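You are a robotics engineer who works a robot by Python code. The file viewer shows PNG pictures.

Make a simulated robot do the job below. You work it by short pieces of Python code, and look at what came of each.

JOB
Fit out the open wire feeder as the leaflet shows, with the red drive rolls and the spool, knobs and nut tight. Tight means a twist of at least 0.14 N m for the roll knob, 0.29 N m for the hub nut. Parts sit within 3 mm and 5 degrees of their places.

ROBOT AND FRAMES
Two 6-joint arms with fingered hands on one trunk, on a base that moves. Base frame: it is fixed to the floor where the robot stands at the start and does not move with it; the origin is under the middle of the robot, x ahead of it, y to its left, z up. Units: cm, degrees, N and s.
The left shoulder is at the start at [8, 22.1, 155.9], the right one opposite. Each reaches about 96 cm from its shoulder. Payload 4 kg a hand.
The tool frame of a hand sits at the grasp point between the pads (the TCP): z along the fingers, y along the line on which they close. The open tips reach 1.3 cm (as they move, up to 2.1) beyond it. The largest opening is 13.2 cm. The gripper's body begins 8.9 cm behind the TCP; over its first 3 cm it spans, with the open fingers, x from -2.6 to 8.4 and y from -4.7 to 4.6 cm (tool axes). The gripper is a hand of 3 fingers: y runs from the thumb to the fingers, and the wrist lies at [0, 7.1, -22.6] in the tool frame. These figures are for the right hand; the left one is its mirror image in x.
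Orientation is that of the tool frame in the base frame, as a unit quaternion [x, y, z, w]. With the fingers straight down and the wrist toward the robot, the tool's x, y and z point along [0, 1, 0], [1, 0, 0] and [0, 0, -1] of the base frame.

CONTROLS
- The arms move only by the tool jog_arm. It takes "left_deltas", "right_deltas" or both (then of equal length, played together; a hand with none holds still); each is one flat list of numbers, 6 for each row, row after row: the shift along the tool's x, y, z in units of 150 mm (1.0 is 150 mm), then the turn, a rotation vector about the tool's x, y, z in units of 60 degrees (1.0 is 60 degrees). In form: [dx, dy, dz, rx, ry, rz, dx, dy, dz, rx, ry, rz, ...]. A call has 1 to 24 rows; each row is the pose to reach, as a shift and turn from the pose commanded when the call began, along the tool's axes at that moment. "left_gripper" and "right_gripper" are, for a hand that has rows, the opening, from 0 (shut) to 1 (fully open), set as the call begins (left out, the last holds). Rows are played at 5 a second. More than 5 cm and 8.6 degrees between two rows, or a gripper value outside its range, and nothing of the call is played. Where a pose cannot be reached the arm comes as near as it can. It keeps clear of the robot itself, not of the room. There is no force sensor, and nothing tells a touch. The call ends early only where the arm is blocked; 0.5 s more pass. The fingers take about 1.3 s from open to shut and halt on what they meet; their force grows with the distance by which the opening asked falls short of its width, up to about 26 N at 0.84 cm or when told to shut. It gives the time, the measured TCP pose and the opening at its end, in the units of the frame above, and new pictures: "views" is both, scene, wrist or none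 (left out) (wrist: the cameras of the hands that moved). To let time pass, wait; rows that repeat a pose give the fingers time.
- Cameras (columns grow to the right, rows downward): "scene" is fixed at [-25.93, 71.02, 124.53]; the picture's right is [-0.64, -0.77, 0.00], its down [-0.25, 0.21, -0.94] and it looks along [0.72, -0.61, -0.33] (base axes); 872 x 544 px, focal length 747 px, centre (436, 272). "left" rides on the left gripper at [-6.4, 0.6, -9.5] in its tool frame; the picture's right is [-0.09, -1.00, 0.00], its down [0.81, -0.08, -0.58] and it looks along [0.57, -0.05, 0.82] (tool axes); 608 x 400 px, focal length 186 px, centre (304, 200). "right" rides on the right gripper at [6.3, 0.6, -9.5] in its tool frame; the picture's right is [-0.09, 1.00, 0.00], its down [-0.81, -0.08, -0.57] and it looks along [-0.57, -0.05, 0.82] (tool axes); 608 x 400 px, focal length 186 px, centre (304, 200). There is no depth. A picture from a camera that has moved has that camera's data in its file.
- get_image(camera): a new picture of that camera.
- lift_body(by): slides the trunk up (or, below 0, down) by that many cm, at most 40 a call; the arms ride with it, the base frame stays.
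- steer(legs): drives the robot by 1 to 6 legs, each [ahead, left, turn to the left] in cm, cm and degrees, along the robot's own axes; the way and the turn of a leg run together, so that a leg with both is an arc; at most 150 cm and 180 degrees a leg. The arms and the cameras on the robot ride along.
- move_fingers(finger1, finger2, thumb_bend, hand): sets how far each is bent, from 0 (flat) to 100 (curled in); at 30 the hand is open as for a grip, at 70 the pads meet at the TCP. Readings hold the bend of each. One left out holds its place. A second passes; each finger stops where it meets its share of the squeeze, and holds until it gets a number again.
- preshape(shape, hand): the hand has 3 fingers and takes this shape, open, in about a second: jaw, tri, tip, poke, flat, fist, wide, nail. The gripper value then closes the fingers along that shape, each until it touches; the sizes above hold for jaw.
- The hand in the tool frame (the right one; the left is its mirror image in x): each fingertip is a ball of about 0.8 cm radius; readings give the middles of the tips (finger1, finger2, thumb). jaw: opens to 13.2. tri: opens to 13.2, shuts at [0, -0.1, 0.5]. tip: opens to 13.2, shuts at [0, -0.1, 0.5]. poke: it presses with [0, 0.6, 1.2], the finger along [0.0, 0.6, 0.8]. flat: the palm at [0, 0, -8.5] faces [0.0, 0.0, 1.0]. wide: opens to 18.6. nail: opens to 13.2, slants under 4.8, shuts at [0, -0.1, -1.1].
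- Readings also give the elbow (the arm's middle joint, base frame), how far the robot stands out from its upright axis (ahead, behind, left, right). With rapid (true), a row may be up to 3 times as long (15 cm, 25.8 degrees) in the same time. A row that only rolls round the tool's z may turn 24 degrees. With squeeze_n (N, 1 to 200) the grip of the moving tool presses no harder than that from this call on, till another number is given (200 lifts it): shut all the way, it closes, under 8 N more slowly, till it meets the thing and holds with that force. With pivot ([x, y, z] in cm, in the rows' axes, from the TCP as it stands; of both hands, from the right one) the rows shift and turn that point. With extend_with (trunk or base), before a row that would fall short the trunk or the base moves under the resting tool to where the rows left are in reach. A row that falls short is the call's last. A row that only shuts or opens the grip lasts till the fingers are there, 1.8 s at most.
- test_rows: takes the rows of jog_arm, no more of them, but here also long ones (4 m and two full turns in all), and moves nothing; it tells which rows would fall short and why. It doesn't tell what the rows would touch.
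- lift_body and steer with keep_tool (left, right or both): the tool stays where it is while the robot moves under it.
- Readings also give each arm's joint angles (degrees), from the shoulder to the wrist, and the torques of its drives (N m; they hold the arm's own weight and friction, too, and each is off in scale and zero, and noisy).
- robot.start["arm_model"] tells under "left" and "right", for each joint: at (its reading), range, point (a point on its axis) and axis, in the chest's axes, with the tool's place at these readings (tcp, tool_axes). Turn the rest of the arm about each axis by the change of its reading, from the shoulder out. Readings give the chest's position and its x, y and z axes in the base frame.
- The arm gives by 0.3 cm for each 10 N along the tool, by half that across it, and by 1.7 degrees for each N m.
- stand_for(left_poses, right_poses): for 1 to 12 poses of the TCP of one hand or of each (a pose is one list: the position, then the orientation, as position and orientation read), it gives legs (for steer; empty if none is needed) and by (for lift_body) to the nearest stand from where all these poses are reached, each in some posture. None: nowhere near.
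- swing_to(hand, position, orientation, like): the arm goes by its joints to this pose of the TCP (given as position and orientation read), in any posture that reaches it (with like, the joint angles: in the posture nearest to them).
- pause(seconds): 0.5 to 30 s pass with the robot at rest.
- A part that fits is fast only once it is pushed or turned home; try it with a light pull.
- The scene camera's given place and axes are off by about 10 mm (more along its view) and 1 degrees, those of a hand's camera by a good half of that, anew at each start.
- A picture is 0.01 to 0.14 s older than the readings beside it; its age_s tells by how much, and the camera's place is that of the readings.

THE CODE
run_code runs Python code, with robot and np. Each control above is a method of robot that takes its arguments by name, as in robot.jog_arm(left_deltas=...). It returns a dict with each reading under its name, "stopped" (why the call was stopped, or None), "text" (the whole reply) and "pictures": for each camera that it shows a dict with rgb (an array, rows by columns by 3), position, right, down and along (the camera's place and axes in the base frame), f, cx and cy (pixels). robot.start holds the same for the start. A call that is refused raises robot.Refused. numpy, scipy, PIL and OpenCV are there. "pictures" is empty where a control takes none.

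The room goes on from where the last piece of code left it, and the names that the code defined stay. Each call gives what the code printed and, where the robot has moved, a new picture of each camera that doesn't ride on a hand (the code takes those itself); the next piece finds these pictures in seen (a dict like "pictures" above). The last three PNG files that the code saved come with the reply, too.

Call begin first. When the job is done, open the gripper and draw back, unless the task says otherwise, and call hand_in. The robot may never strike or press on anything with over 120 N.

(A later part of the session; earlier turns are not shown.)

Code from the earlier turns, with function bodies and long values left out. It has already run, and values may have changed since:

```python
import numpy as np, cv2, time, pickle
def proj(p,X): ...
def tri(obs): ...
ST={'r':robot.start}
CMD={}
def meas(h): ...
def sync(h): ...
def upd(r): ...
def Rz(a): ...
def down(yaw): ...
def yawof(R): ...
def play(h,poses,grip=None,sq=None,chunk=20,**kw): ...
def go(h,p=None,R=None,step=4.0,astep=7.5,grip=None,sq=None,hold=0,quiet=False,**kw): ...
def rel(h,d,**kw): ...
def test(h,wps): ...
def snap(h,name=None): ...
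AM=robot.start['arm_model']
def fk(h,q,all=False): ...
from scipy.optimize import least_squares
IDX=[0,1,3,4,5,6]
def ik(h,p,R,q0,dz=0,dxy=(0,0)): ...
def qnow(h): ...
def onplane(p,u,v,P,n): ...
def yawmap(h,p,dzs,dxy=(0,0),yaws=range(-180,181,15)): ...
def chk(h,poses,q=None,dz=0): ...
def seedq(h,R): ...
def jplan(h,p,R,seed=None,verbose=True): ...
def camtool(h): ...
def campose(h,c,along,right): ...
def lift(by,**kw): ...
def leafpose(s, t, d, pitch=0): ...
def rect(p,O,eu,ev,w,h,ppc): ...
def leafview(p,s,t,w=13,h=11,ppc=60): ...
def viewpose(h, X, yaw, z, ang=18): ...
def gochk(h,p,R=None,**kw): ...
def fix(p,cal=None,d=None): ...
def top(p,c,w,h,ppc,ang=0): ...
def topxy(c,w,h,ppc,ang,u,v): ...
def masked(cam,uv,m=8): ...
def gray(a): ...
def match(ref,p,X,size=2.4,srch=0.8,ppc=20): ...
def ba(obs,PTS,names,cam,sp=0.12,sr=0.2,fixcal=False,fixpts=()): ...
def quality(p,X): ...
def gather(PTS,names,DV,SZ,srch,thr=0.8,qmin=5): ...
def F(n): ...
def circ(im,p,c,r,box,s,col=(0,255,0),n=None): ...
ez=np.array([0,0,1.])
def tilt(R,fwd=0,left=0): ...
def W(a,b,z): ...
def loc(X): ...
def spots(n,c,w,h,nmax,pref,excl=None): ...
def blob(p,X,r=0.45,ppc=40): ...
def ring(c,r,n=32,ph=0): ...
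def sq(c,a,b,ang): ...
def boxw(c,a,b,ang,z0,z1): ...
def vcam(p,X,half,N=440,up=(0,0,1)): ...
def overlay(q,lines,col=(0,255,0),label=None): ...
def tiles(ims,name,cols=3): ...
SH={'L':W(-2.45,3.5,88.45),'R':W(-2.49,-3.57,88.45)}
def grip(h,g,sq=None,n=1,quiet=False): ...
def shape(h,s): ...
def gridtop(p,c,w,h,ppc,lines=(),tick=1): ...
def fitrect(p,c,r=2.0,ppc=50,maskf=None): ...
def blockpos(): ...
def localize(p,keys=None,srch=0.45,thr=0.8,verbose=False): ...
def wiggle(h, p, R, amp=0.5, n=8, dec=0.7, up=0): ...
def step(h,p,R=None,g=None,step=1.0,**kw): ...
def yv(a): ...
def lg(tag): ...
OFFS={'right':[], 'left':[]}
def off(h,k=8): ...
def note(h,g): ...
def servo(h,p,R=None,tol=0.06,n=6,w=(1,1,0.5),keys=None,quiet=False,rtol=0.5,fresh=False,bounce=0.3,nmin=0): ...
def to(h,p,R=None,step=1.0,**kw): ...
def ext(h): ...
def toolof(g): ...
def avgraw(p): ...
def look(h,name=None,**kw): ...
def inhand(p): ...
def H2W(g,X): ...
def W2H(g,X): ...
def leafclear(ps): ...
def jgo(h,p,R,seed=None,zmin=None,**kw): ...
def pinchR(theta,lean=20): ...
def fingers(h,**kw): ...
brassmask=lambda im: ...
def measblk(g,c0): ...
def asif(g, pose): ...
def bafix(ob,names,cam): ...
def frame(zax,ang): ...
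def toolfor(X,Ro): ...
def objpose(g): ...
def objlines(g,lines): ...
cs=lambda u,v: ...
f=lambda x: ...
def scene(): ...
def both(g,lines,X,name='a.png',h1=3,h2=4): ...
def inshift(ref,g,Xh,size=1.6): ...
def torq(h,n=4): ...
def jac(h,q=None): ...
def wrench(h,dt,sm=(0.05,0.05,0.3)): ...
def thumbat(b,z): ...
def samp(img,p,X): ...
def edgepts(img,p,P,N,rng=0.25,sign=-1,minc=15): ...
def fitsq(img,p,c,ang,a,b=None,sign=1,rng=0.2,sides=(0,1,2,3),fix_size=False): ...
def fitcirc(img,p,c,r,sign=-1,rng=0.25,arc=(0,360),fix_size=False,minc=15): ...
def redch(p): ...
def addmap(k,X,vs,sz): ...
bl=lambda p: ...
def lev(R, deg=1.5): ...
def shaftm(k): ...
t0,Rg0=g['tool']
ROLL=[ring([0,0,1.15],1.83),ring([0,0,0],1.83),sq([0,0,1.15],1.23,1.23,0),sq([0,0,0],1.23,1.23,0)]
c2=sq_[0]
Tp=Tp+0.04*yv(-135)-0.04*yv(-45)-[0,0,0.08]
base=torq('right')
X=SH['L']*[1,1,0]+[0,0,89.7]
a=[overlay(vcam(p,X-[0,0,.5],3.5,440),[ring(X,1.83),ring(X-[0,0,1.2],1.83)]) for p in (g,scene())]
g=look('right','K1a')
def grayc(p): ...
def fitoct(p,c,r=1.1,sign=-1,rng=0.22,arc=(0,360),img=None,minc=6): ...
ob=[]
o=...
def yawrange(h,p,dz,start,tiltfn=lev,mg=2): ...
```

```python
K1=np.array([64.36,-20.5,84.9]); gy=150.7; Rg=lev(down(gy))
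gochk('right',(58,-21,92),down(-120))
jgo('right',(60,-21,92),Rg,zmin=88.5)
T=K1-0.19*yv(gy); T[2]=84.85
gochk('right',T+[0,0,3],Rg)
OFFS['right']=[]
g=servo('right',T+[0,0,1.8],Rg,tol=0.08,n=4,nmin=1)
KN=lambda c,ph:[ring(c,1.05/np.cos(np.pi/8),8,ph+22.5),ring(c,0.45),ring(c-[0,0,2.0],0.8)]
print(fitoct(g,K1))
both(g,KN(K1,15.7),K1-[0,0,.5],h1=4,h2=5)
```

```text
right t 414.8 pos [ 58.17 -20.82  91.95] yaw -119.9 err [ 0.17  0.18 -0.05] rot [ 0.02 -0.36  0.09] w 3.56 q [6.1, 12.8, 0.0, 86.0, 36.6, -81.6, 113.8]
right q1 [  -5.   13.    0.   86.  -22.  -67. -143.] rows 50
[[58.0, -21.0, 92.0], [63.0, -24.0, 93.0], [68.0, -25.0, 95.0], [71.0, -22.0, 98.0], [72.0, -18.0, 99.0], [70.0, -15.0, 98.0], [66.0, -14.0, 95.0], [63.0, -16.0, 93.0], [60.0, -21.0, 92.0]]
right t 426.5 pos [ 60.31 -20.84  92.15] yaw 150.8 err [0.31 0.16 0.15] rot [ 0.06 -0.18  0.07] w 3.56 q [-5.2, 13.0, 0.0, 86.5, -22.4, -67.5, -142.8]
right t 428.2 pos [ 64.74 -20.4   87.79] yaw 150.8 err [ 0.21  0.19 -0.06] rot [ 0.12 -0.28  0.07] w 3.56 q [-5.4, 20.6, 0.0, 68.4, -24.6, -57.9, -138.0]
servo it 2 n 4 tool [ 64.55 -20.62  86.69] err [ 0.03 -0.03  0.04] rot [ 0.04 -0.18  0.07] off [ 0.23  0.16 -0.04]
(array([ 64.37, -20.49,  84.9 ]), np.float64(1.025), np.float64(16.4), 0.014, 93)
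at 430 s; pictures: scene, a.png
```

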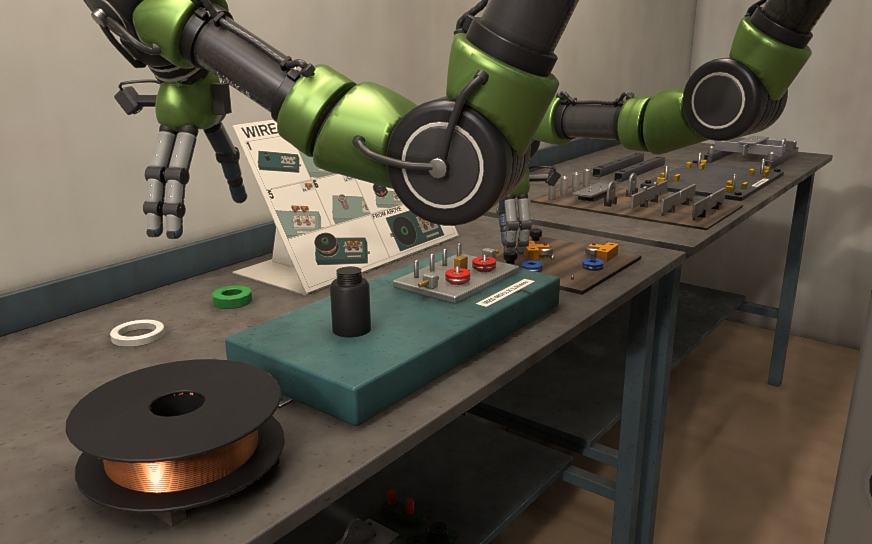

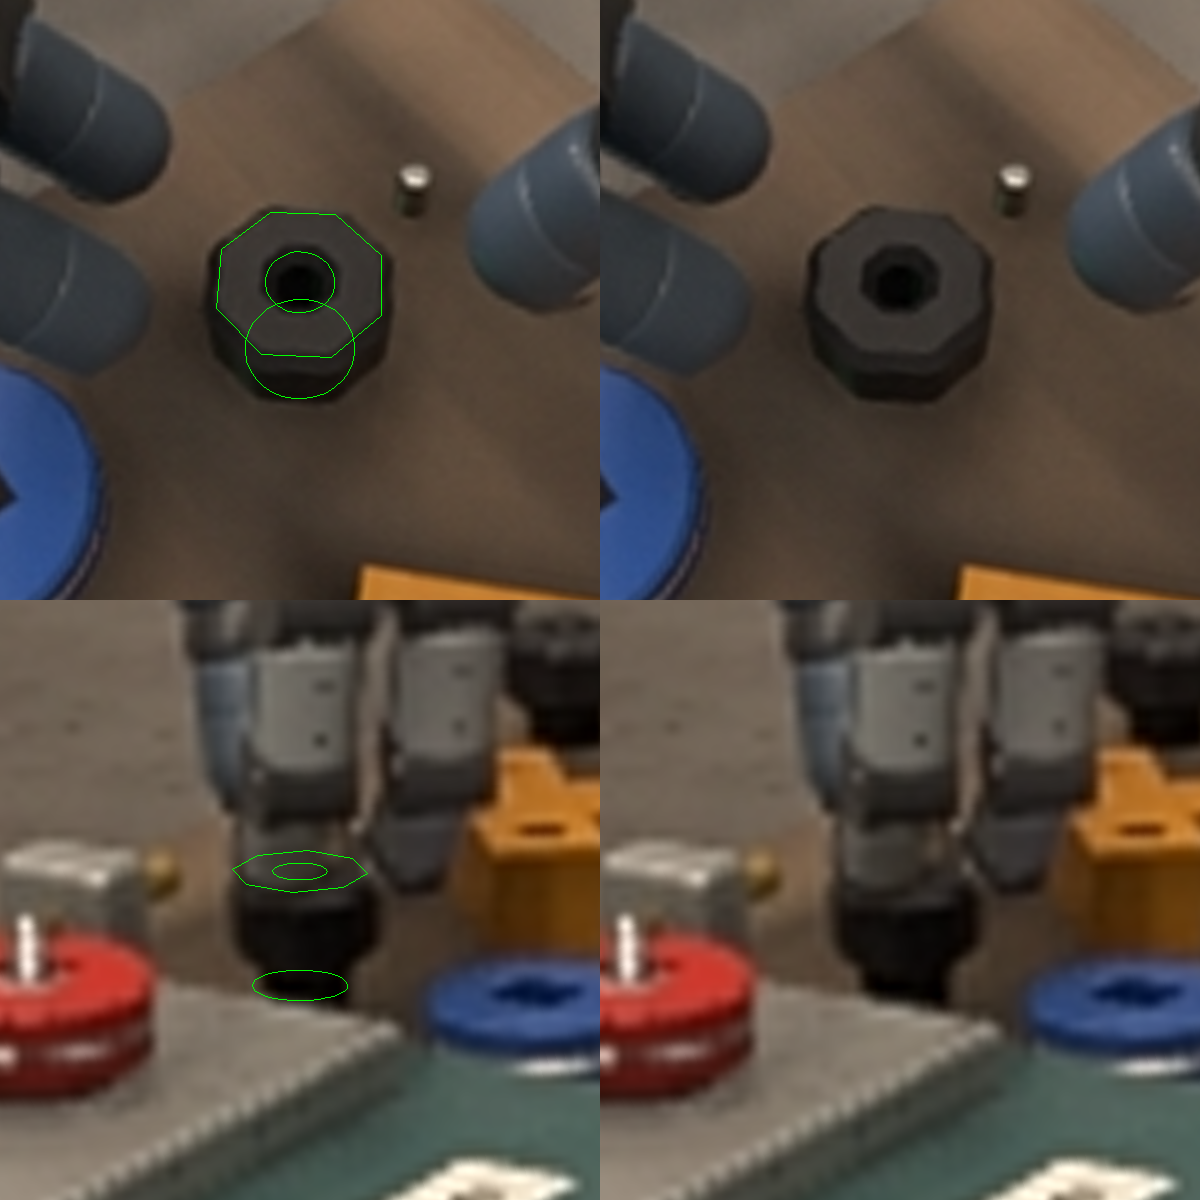

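```python
grip('right',2.7/13.2); base=torq('right',3)
T[2]=84.75
to('right',T,step=0.5); g=servo('right',T,Rg,tol=0.06,w=(1,1,0.6),n=3,bounce=0.2); print(wrench('right',torq('right',3)-base),fitoct(g,K1))
r=grip('right',2.1/13.2,sq=200)
r=grip('right',1.5/13.2)
g=look('right','kn1'); print(g['tool'][0],fitoct(g,K1))
t0,Rg0=g['tool']
for dz in (0.8,1.6,4):
    rel('right',[0,0,dz],step=0.4 if dz<1 else 1.0,quiet=True); g=look('right'); q=asif(g,(t0,Rg0))
    print(ST['r']['right_fingertips'],ST['r']['right_gripper_width']); o=fitoct(q,K1); print('  ',o)
OBJ=(Rg0.inv().apply(o[0]-[0,0,2.0]-t0),Rg0.inv()*Rz(o[2]))
KNOB=KN(np.array([0,0,2.0]),0)+[ring([0,0,0.85],1.2/np.cos(np.pi/8),8,22.5)]
both(g,objlines(g,KNOB),objpose(g)[0]+[0,0,1.2],h1=3,h2=4)
```

```text
right g 0.205 w 2.75 bend [62.0, 62.0, 61.0] tips [[1.23, 2.16, 0.48], [-1.19, 2.13, 0.53], [0.04, -2.32, 0.38]]
servo it 0 n 3 tool [ 64.5  -20.61  84.81] err [-0.03 -0.01  0.06] rot [ 0.07 -0.15  0.19] off [ 0.22  0.16 -0.02]
[ 0.09  0.13 -0.16 -0.01  0.02  0.01] (array([ 64.35, -20.48,  84.9 ]), np.float64(1.023), np.float64(14.3), 0.018, 96)
right g 0.159 w 2.04 bend [66.0, 65.0, 64.0] tips [[1.17, 1.63, 0.52], [-1.17, 1.72, 0.5], [-0.06, -1.69, 0.33]]
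right g 0.114 w 1.95 bend [66.0, 65.0, 64.0] tips [[1.23, 1.46, 0.42], [-1.17, 1.72, 0.5], [-0.01, -1.65, 0.33]]
[ 64.48 -20.61  84.77] (array([ 64.12, -20.53,  84.9 ]), np.float64(1.093), np.float64(13.7), 0.033, 79)
[[1.3, 1.44, 0.51], [-1.17, 1.72, 0.5], [-0.01, -1.65, 0.33]] 1.84
   (array([ 64.21, -20.35,  84.9 ]), np.float64(1.037), np.float64(12.3), 0.012, 90)
[[1.3, 1.44, 0.51], [-1.17, 1.72, 0.5], [-0.01, -1.69, 0.33]] 1.91
   (array([ 64.21, -20.34,  84.9 ]), np.float64(1.039), np.float64(12.0), 0.012, 91)
[[1.3, 1.44, 0.51], [-1.17, 1.72, 0.5], [-0.01, -1.69, 0.33]] 1.87
   (array([ 64.2 , -20.37,  84.9 ]), np.float64(1.027), np.float64(10.2), 0.016, 95)
at 441 s; pictures: scene, a.png
```

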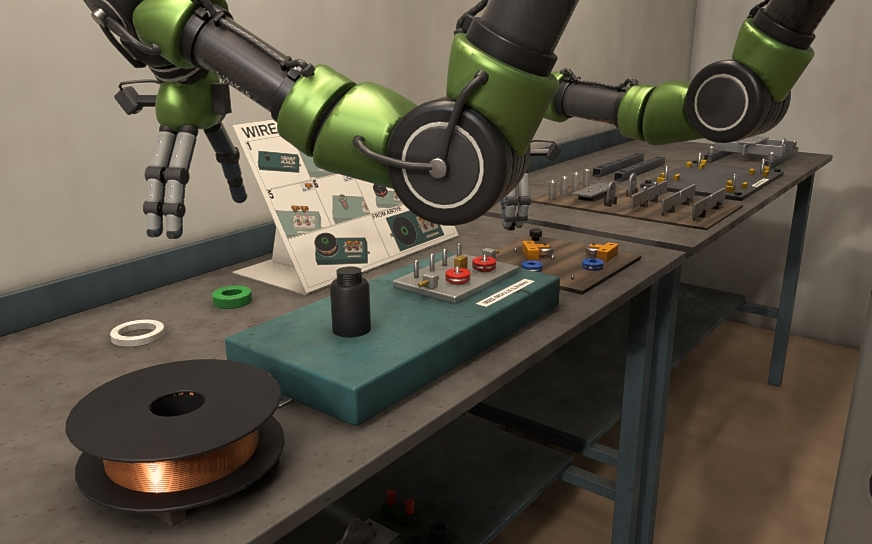

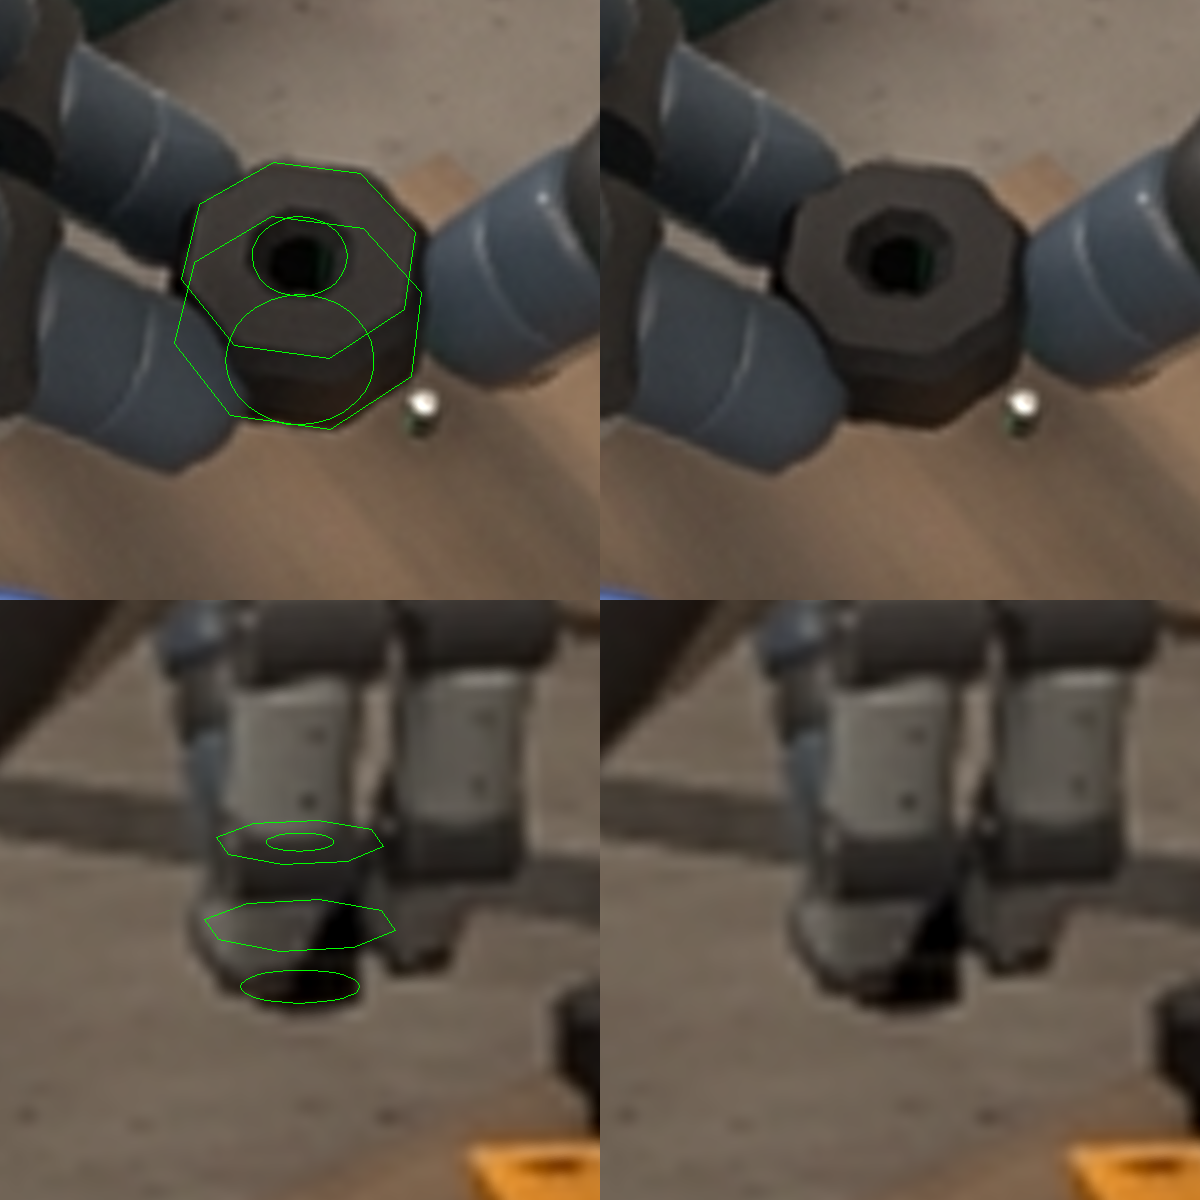

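```python
oc=CMD['right']; pm=meas('right')[0]; cz=ST['r']['chest position'][2]; ol=CMD['left']
def lift(by,**kw):
    old=dict(CMD); cz=ST['r']['chest position'][2]
    r=upd(robot.lift_body(by=by,**kw)); sync('left'); sync('right'); print(r['chest position'],r['trunk travel left (down, up)'])
    for h in CMD: CMD[h]=(CMD[h][0],old[h][1]); OFFS[h]=[]
    return r
lift(8)
def objyaw(hy): return hy-(yawof(Rg0)-o[2])   # heading of the part for a hand yaw
Tp,Rp=toolfor(np.r_[SH['L'][:2],90.55],Rz(objyaw(193))); print(Tp,yawof(Rp))
gochk('right',(57,-8,97),down(170),step=2.5)
gochk('right',Tp+[0,0,3],Rp,step=2.5)
OFFS['right']=[]
g=servo('right',Tp+[0,0,1.5],Rp,tol=0.08,nmin=1,n=3,bounce=0.2)
q=asif(g,(t0,Rg0)); print(fitoct(q,o[0]),ST['r']['right_gripper_width'])
to('right',Tp+[0,0,0.4],step=0.4)
g=servo('right',Tp+[0,0,0.4],Rp,tol=0.04,n=6,w=(1,1,0.3),bounce=0.2)
STUD=lambda k:[ring(np.r_[SH[k][:2],90.55],0.25),ring(np.r_[SH[k][:2],89.7],1.83)]
both(g,objlines(g,KNOB)+STUD('L'),SH['L']+[0,0,3],h1=3,h2=4)
```

```text
[0.27, 0.1, 156.88] [-82.1, 1.9]
[52.03  3.22 92.42] -167.00000000000003
right t 444.4 pos [56.92 -8.12 96.83] yaw 169.9 err [-0.08 -0.12 -0.17] rot [-0.18 -0.15 -0.14] w 1.87 q [-20.0, 9.6, 0.0, 85.1, -22.0, -60.5, -144.8]
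right t 446.0 pos [52.09  3.21 95.47] yaw -167.2 err [ 0.06 -0.01  0.05] rot [-0.03 -0.2  -0.17] w 1.87 q [-32.4, 9.5, 0.0, 83.4, -14.4, -56.4, -156.4]
servo it 2 n 3 tool [52.03  3.18 93.87] err [-0.   -0.04 -0.05] rot [ 0.06 -0.1   0.29] off [0.09 0.01 0.08]
(array([ 64.22, -20.37,  84.9 ]), np.float64(1.042), np.float64(10.0), 0.009, 95) 1.87
servo it 5 n 3 tool [52.05  3.21 92.78] err [ 0.02 -0.01 -0.04] rot [-0.02 -0.09 -0.16] off [ 0.04  0.   -0.01]
at 453 s; pictures: scene, a.png
```

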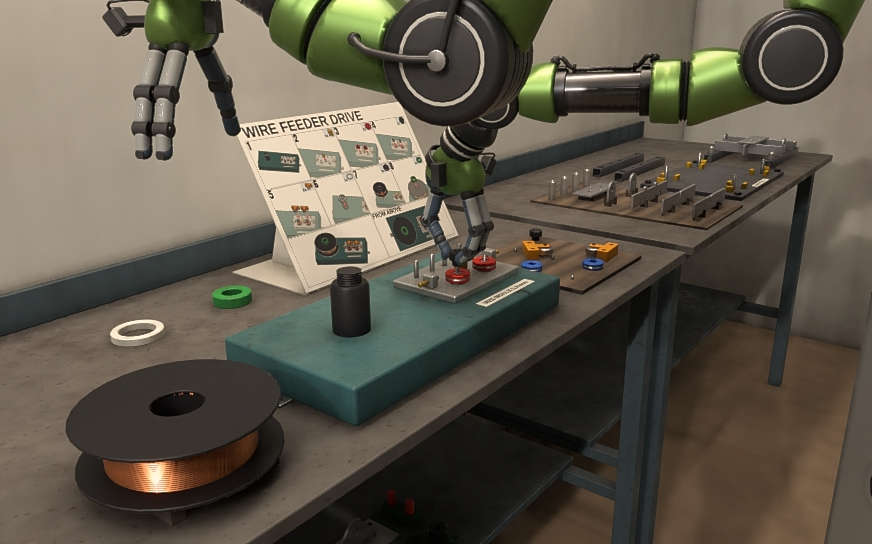

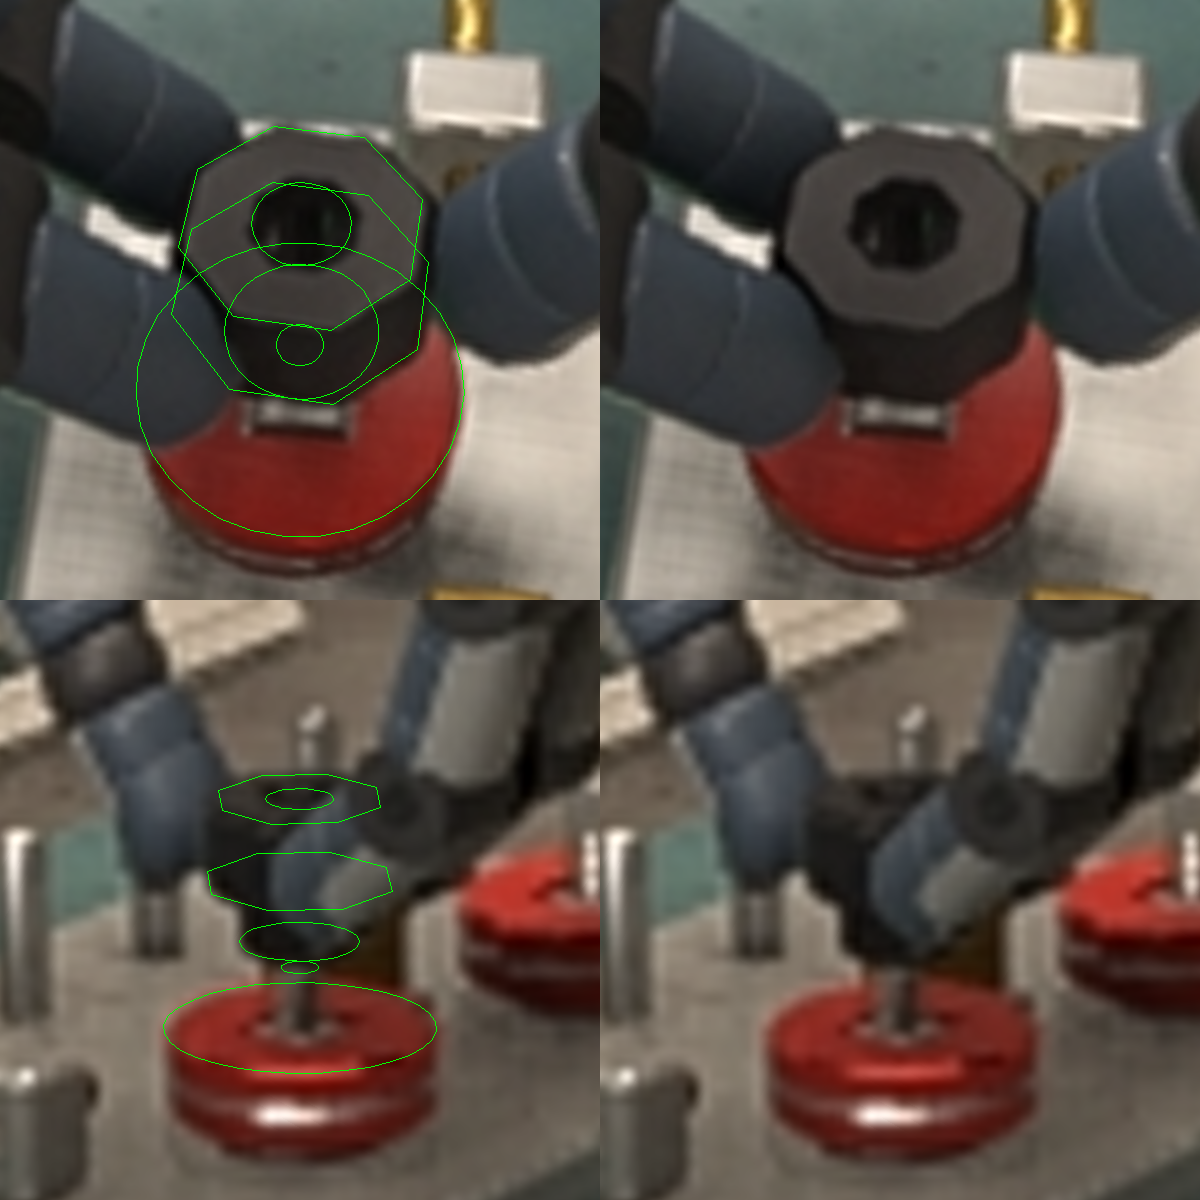

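```python
base=torq('right',6)
def kstate(tag=''):
    g=look('right'); q=asif(g,(t0,Rg0)); oo=fitoct(q,o[0]); w=wrench('right',torq('right',3)-base)
    print(tag,'obj',objpose(g)[0]-np.r_[SH[SK][:2],0],'n',g['n'],'F',w,'inhand',(oo[0]-o[0])[:2],oo[1:3],ST['r']['right_gripper_width']); return g,w
SK='L'
for dz in (0.15,-0.05,-0.2,-0.35,-0.5,-0.65):
    to('right',Tp+[0,0,dz],step=0.3,hold=1); g,w=kstate(dz)
    if w[2]<-2.5: break
both(g,objlines(g,KNOB)+STUD('L'),SH['L']+[0,0,2.5],h1=3,h2=4)
```

```text
0.15 obj [ 0.06  0.04 90.73] n 3 F [ 0.31 -0.04 -0.34 -0.01  0.03  0.05] inhand [-0.   -0.03] (np.float64(1.047), np.float64(12.1)) 1.79
-0.05 obj [ 0.02 -0.01 90.52] n 3 F [ 1.27  0.26 -1.15 -0.01  0.05  0.03] inhand [-0.01 -0.03] (np.float64(1.047), np.float64(9.9)) 1.71
-0.2 obj [ 0.02  0.01 90.4 ] n 3 F [ 0.82 -0.37 -0.42 -0.01  0.03  0.05] inhand [-0.02 -0.13] (np.float64(1.043), np.float64(9.3)) 1.75
-0.35 obj [ 0.03  0.04 90.23] n 3 F [ 1.68 -0.84 -1.48  0.01  0.01  0.08] inhand [-0.02 -0.04] (np.float64(1.049), np.float64(9.1)) 1.68
-0.5 obj [ 0.03  0.05 90.19] n 3 F [ 1.79 -0.12 -2.7  -0.01  0.01 -0.03] inhand [-0.03 -0.02] (np.float64(1.049), np.float64(9.2)) 1.73
at 467 s; pictures: scene, a.png
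```

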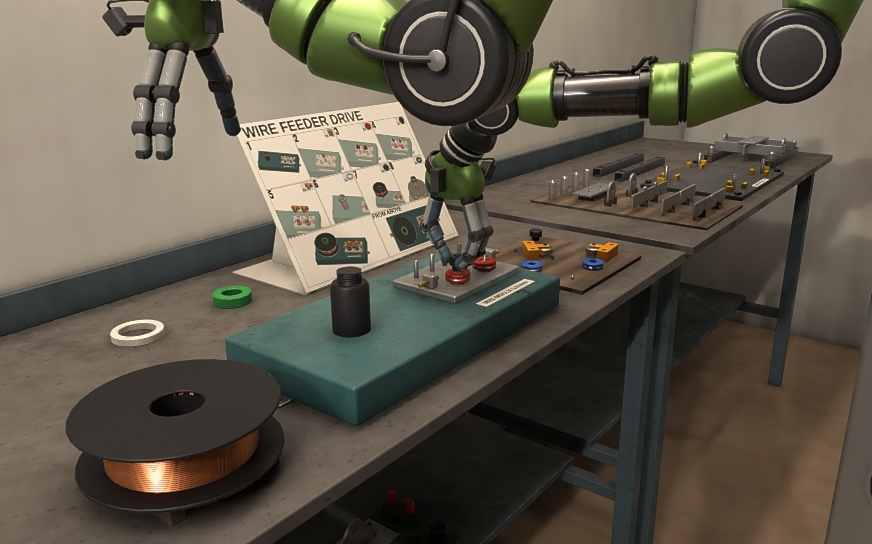

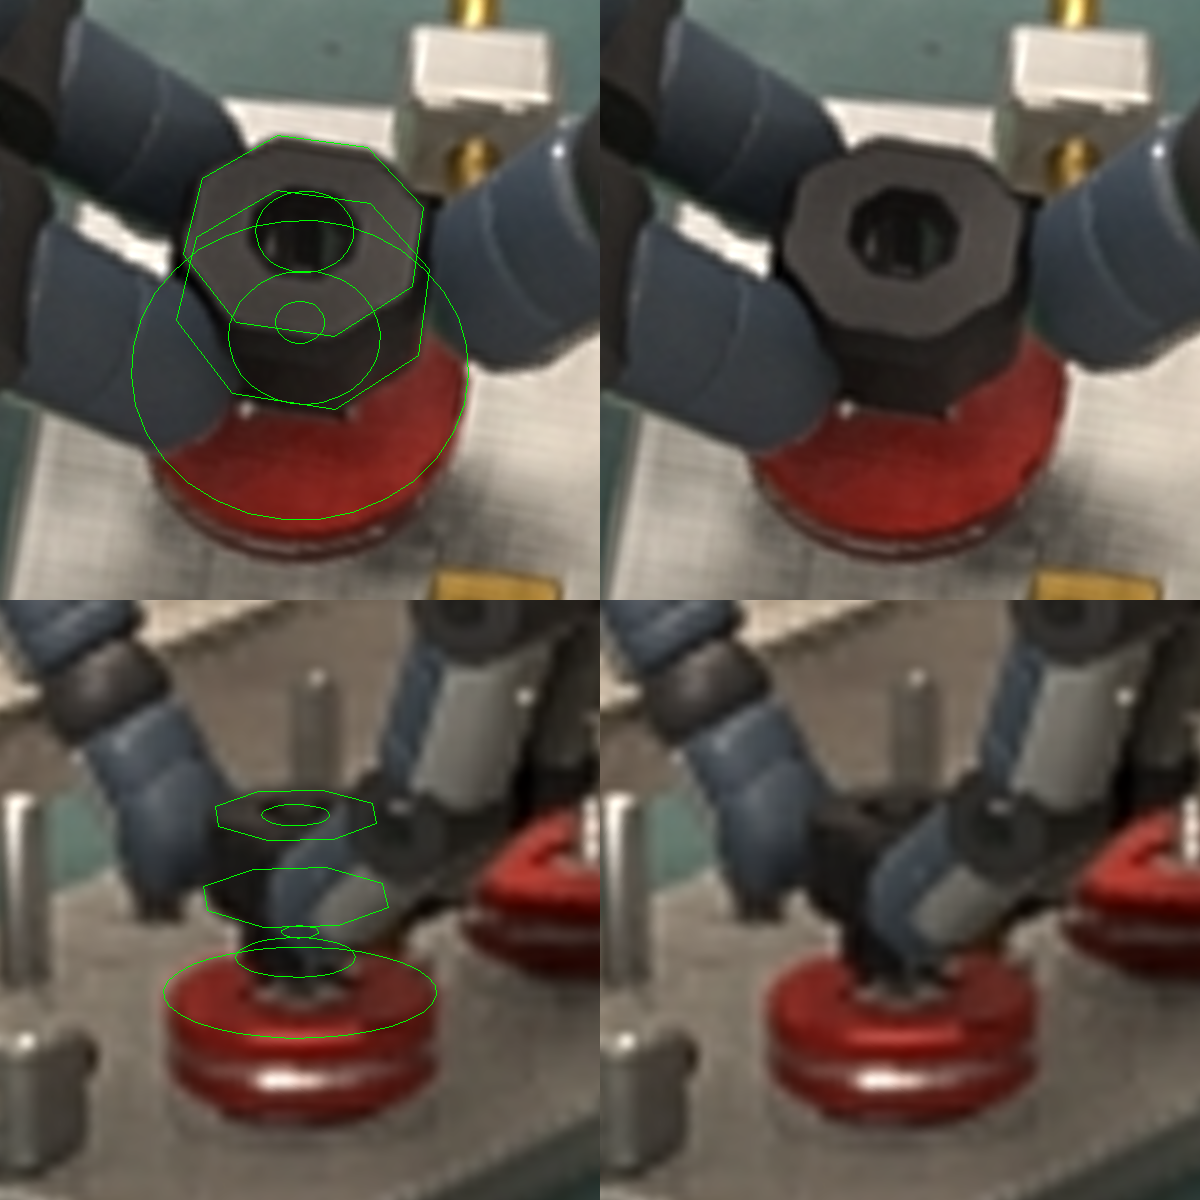

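```python
lib12=r'''
def turn(h,axis,dyaw,dz=0,astep=7.5,hold=1,**kw):
    p0,R_=CMD[h]; c=np.array([axis[0],axis[1],0])-off(h)*[1,1,0]; n=max(1,int(np.ceil(abs(dyaw)/astep-1e-6))); ps=[]
    for i in range(1,n+1):
        Q=Rz(dyaw*i/n); ps.append((c+Q.apply(p0-c)+[0,0,dz*i/n],Q*R_))
    ck=chk(h,ps[::3]+ps[-1:])
    if ck[0]>0.1: raise Exception('turn not feasible %s'%(ck,))
    return play(h,ps+[ps[-1]]*hold,chunk=24,**kw)
'''
open('lib12.py','w').write(lib12); exec(lib12)
ims=[]
for i in range(3):
    turn('right',SH['L'],-45,-0.015); g,w=kstate(round(yawof(CMD['right'][1])))
    print('    cmd z',CMD['right'][0][2],'tool z',g['tool'][0][2],ST['r']['right_fingertips'])
    ims+=[overlay(vcam(g,SH['L']+[0,0,2.5],3,440),objlines(g,KNOB)),vcam(scene(),SH['L']+[0,0,2.5],4,440)['rgb']]
tiles(ims[::2]+ims[1::2],'a.png',3)
```

```text
148 obj [ 0.01  0.03 90.12] n 6 F [-1.06 -3.   -1.76 -0.07  0.04 -0.17] inhand [ 0.02 -0.01] (np.float64(1.036), np.float64(9.9)) 1.74
    cmd z 91.91648927584197 tool z 91.98955187776582 [[1.17, 1.61, 0.53], [-1.26, 1.56, 0.51], [0.0, -1.7, 0.36]]
103 obj [ 0.03 -0.   90.13] n 6 F [-5.63 -3.55  0.47 -0.13  0.09 -0.18] inhand [-0.   -0.03] (np.float64(0.987), np.float64(8.2)) 1.76
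    cmd z 91.90148927584197 tool z 91.9999141012803 [[1.17, 1.61, 0.53], [-1.22, 1.7, 0.51], [-0.05, -1.63, 0.3]]
58 obj [-0.02 -0.07 90.16] n 6 F [-6.98 -0.96  3.85 -0.11  0.12 -0.03] inhand [-0.02  0.08] (np.float64(1.029), np.float64(12.1)) 1.67
    cmd z 91.88648927584197 tool z 92.02872077146289 [[1.17, 1.61, 0.53], [-1.2, 1.73, 0.54], [-0.01, -1.68, 0.4]]
at 477 s; pictures: scene, a.png
```

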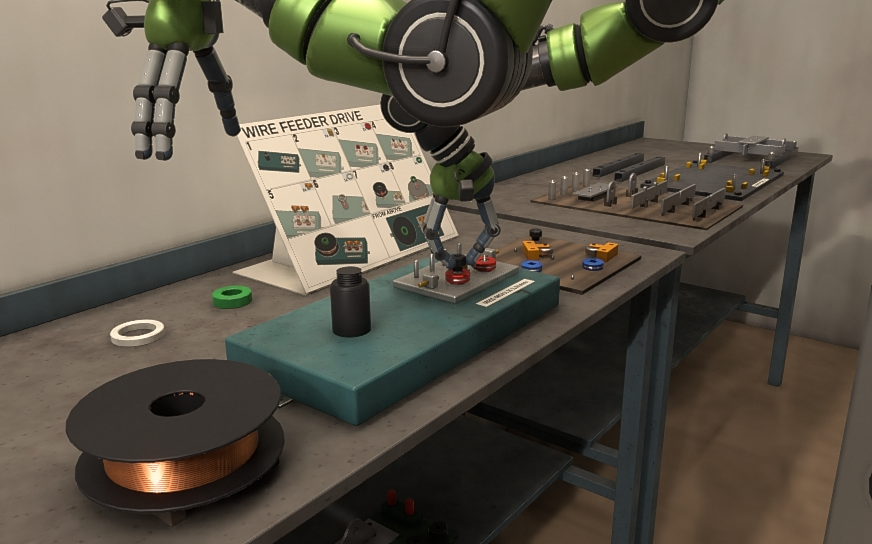

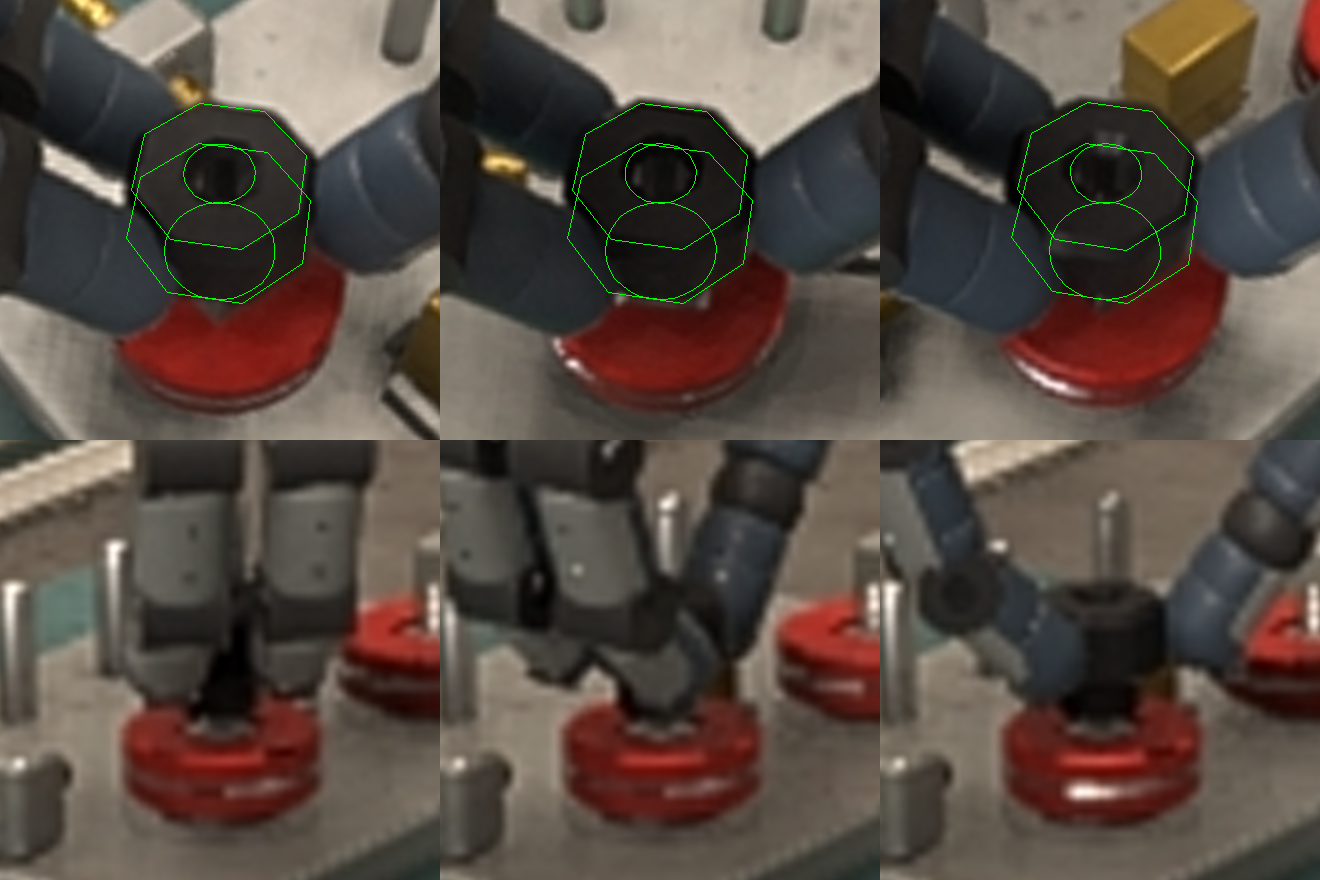

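```python
base=torq('right',5); p_=CMD['right'][0].copy()
for dz in (0.15,0.35):
    go('right',p_+[0,0,dz],quiet=True,hold=1); g,w=kstate(dz)
a=vcam(scene(),SH['L']+[0,0,2.5],3,440)['rgb']
go('right',p_,quiet=True,hold=1); g,w=kstate(0)
tiles([a,vcam(scene(),SH['L']+[0,0,2.5],3,440)['rgb']],'a.png',2)
```

```text
0.15 obj [-0.03 -0.05 90.17] n 6 F [-0.01 -0.06  0.18  0.   -0.    0.04] inhand [-0.06  0.02] (np.float64(0.985), np.float64(9.4)) 1.67
0.35 obj [-0.02 -0.05 90.23] n 6 F [ 1.57 -0.11  3.42  0.    0.01 -0.03] inhand [-0.03  0.02] (np.float64(1.024), np.float64(10.4)) 1.67
0 obj [-0.03 -0.06 90.18] n 6 F [ 0.49 -0.3  -1.37 -0.01  0.    0.02] inhand [-0.02  0.05] (np.float64(1.026), np.float64(12.6)) 1.71
at 486 s; pictures: scene, a.png
```

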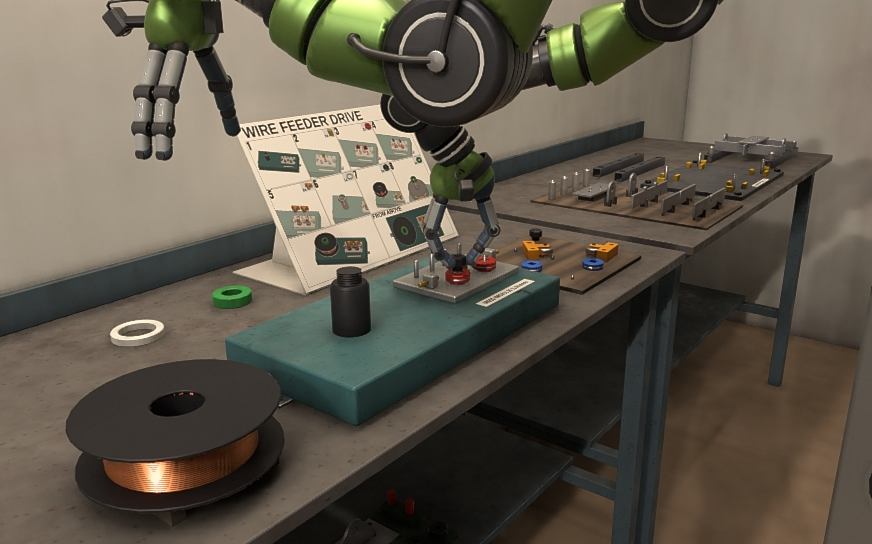

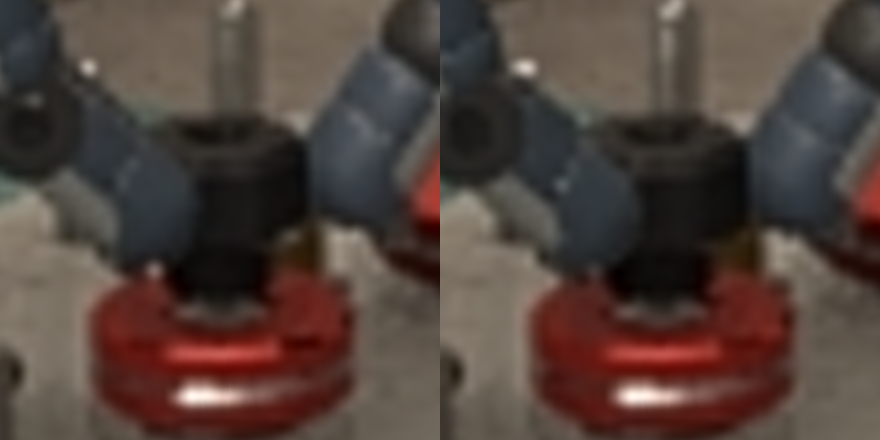

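```python
def knobz(g,k,z0):
    oo=fitoct(g,np.r_[SH[k][:2],z0]); o_,d=g['position'],oo[0]-g['position']
    s=((SH[k][:2]-o_[:2])@d[:2])/(d[:2]@d[:2]); X=o_+s*d
    return round(X[2],2),oo[2],round(float(np.linalg.norm((X-SH[k])[:2])),2),oo[3]
def kpose(k,yaw,ztop,up=0,depth=0.55):
    R=lev(down(yaw)); return np.r_[SH[k][:2],ztop-depth+0.43+up]-0.2*yv(yaw),R
KLOG=[]
def krelease(k,ztop):
    h='right'; t1=torq(h,4); grip(h,2.9/13.2,quiet=True); t2=torq(h,4); w=wrench(h,t1-t2,sm=(0.05,0.05,1.0))
    y=yawof(CMD[h][1])%360; p,R=kpose(k,y,ztop,0.6); to(h,p,R,step=0.4); g=look(h); note(h,g)
    sc=scene(); z=knobz(g,k,ztop); print('  released at yaw %.0f held F'%y,w,'knob',z); KLOG.append((k,sc,g)); return w,z
def kgrab(k,y0,ztop,wgrip=1.5,depth=0.55):
    h='right'; y=yawof(CMD[h][1])%360
    turn(h,SH[k],y0-y,0,astep=8.4,hold=0); g=look(h); note(h,g); z=knobz(g,k,ztop)
    ya=y0+((z[1]-y0+22.5)%45-22.5) if z[3]<0.03 else y0
    if ya>199: ya-=45
    p,R=kpose(k,ya,ztop,0,depth); to(h,p+[0,0,.6],R,step=0.4); to(h,p,R,step=0.3); g=servo(h,p,R,tol=0.06,n=3,w=(1,1,0.7),bounce=0.2,quiet=True)
    print('  grab yaw %.1f'%ya,'knob',z,'err',g['tool'][0]-p); t1=torq(h,3)
    r=grip(h,2.1/13.2,quiet=True); r=grip(h,wgrip/13.2,quiet=True); print('   w',r['right_gripper_width'],r['right_fingertips'],wrench(h,torq(h,3)-t1))
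    return ya
ZT=92.15
w,z=krelease('L',ZT)
for i in range(2):
    ya=kgrab('L',190,ZT); turn('right',SH['L'],55-ya,-0.05); w,z=krelease('L',ZT)
tiles([vcam(s_,SH['L']+[0,0,2.5],3,440)['rgb'] for k,s_,g_ in KLOG[-3:]]+[vcam(g_,SH['L']+[0,0,2.5],3.5,440)['rgb'] for k,s_,g_ in KLOG[-3:]],'a.png',3)
```

```text
released at yaw 58 held F [-4.66  0.3  -0.93 -0.05 -0.04  0.1 ] knob (np.float64(92.04), np.float64(6.3), 0.02, 0.036)
  grab yaw 189.2 knob (np.float64(92.11), np.float64(9.2), 0.03, 0.017) err [-0.05  0.01  0.03]
   w 2.27 [[1.25, 1.69, 0.38], [-1.21, 1.4, 0.39], [0.07, -1.78, 0.3]] [-2.69 -2.17  0.59  0.01 -0.01  0.05]
  released at yaw 55 held F [-3.4   0.65  0.1  -0.05 -0.07  0.06] knob (np.float64(92.2), np.float64(10.0), 0.02, 0.017)
  grab yaw 192.9 knob (np.float64(92.13), np.float64(12.9), 0.04, 0.013) err [ 0.05  0.01 -0.01]
   w 2.26 [[1.17, 1.61, 0.42], [-1.14, 1.45, 0.38], [0.03, -1.62, 0.24]] [-2.61 -0.51  0.86  0.    0.01  0.05]
  released at yaw 55 held F [-3.4   1.94  0.03 -0.04 -0.02  0.01] knob (np.float64(92.04), np.float64(10.9), 0.0, 0.029)
at 537 s; pictures: scene, a.png
```

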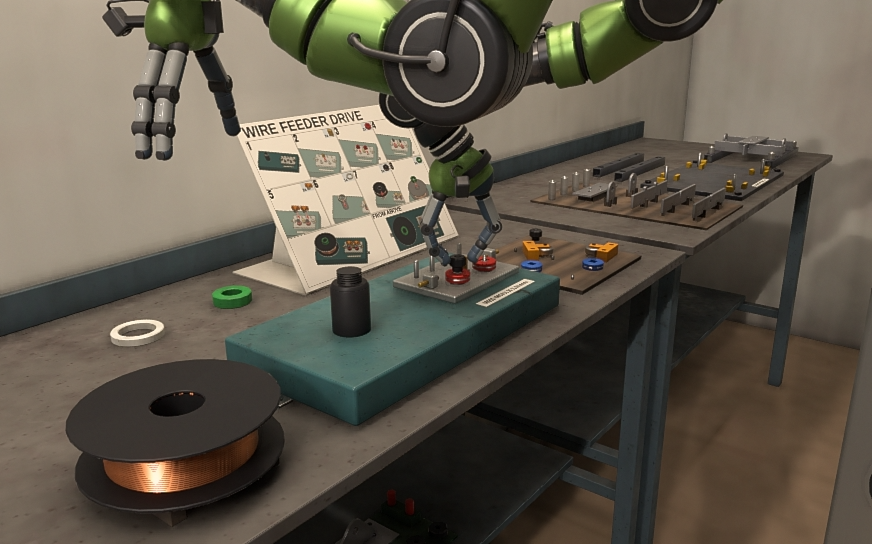

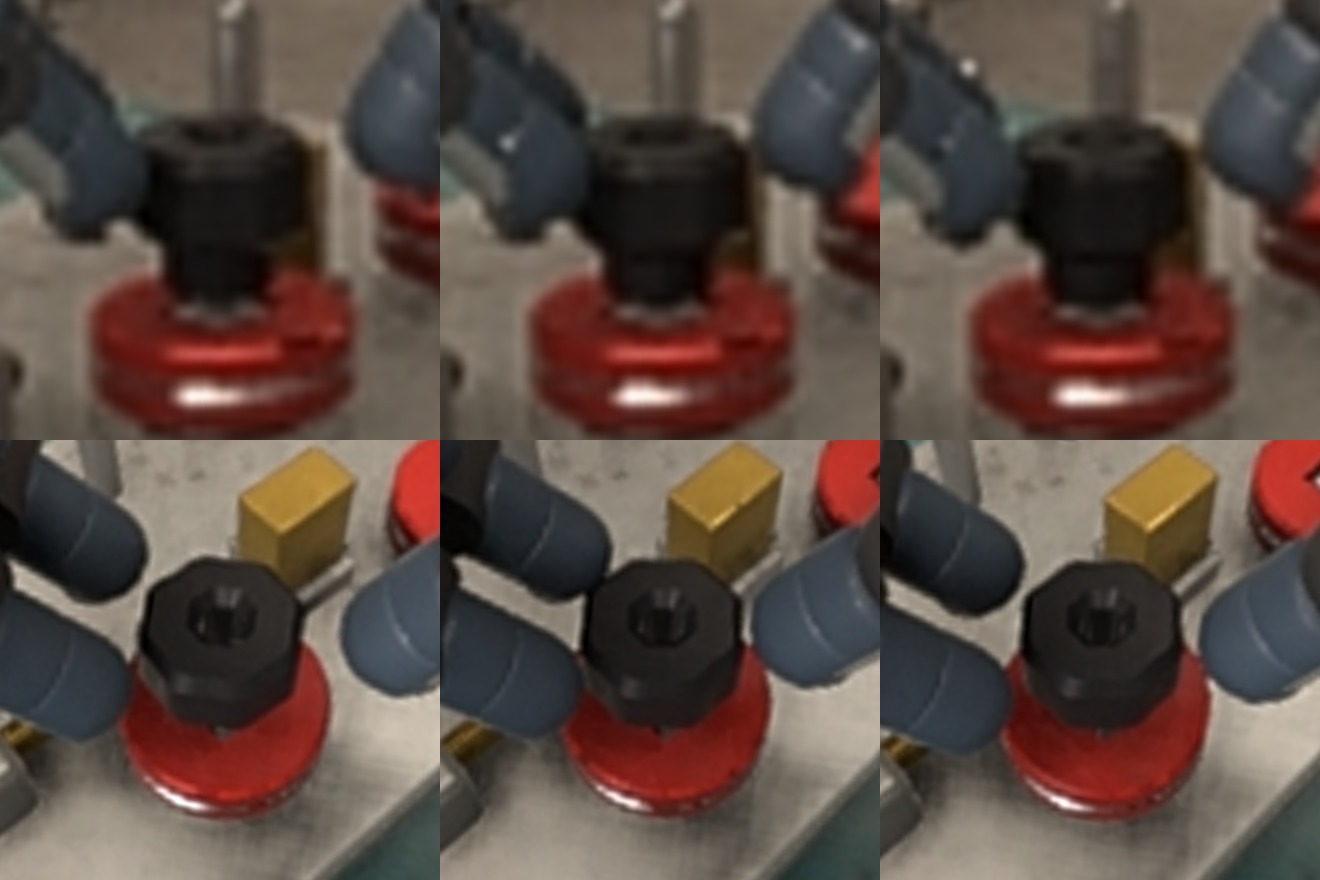

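```python
def sceneheight(sc,xy,z0,z1,offs,sign,front=0):
    d=np.r_[xy[:2],0]-sc['position']*[1,1,0]; d/=np.linalg.norm(d); r=np.array([d[1],-d[0],0])
    zs=np.linspace(z0,z1,81); img=gray(sc['rgb'])
    V=np.mean([samp(img,sc,np.r_[xy[:2],0]+o_*r-front*d+zs[:,None]*ez) for o_ in offs],0)
    from scipy.ndimage import gaussian_filter1d
    G=sign*gaussian_filter1d(V,3,order=1,mode='nearest'); w=np.clip(G-0.5*G.max(),0,None)*(abs(np.arange(81)-G.argmax())<14)
    return round(float(w@zs/w.sum()),3)
def kh(sc,k): return sceneheight(sc,SH[k],91.3,92.6,[-.5,-.4,-.3,.5,.6],1,-1.05),sceneheight(sc,SH[k],89.6,90.6,[-.3,-.15,0,.15,.3],-1,0.7)
for k,s_,g_ in KLOG: print(kh(s_,k))
for i in range(2):
    ya=kgrab('L',190,92.08); turn('right',SH['L'],55-ya,-0.05); w,z=krelease('L',92.05); print(kh(KLOG[-1][1],'L'))
tiles([vcam(s_,SH['L']+[0,0,2.5],3,440)['rgb'] for k,s_,g_ in KLOG[-3:]],'a.png',3)
```

```text
(92.133, 90.04)
(92.112, 90.001)
(92.053, 89.997)
  grab yaw 193.5 knob (np.float64(92.05), np.float64(13.5), 0.06, 0.016) err [0.02 0.04 0.04]
   w 2.17 [[1.22, 1.55, 0.37], [-1.26, 1.46, 0.38], [0.05, -1.69, 0.19]] [-2.81 -1.65  1.15  0.02 -0.01 -0.02]
  released at yaw 55 held F [-3.86  1.27  1.74 -0.02 -0.04  0.11] knob (np.float64(92.04), np.float64(6.0), 0.03, 0.038)
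(92.018, 89.994)
  grab yaw 190.2 knob (np.float64(92.01), np.float64(10.2), 0.05, 0.013) err [ 0.05 -0.04 -0.02]
   w 2.09 [[1.11, 1.61, 0.4], [-1.13, 1.67, 0.43], [-0.03, -1.58, 0.23]] [-1.41 -0.75  1.8   0.02 -0.02 -0.02]
  released at yaw 55 held F [-2.02  2.52 -0.73 -0.06 -0.03  0.04] knob (np.float64(91.89), np.float64(7.8), 0.04, 0.031)
(91.995, 89.938)
at 580 s; pictures: scene, a.png
```

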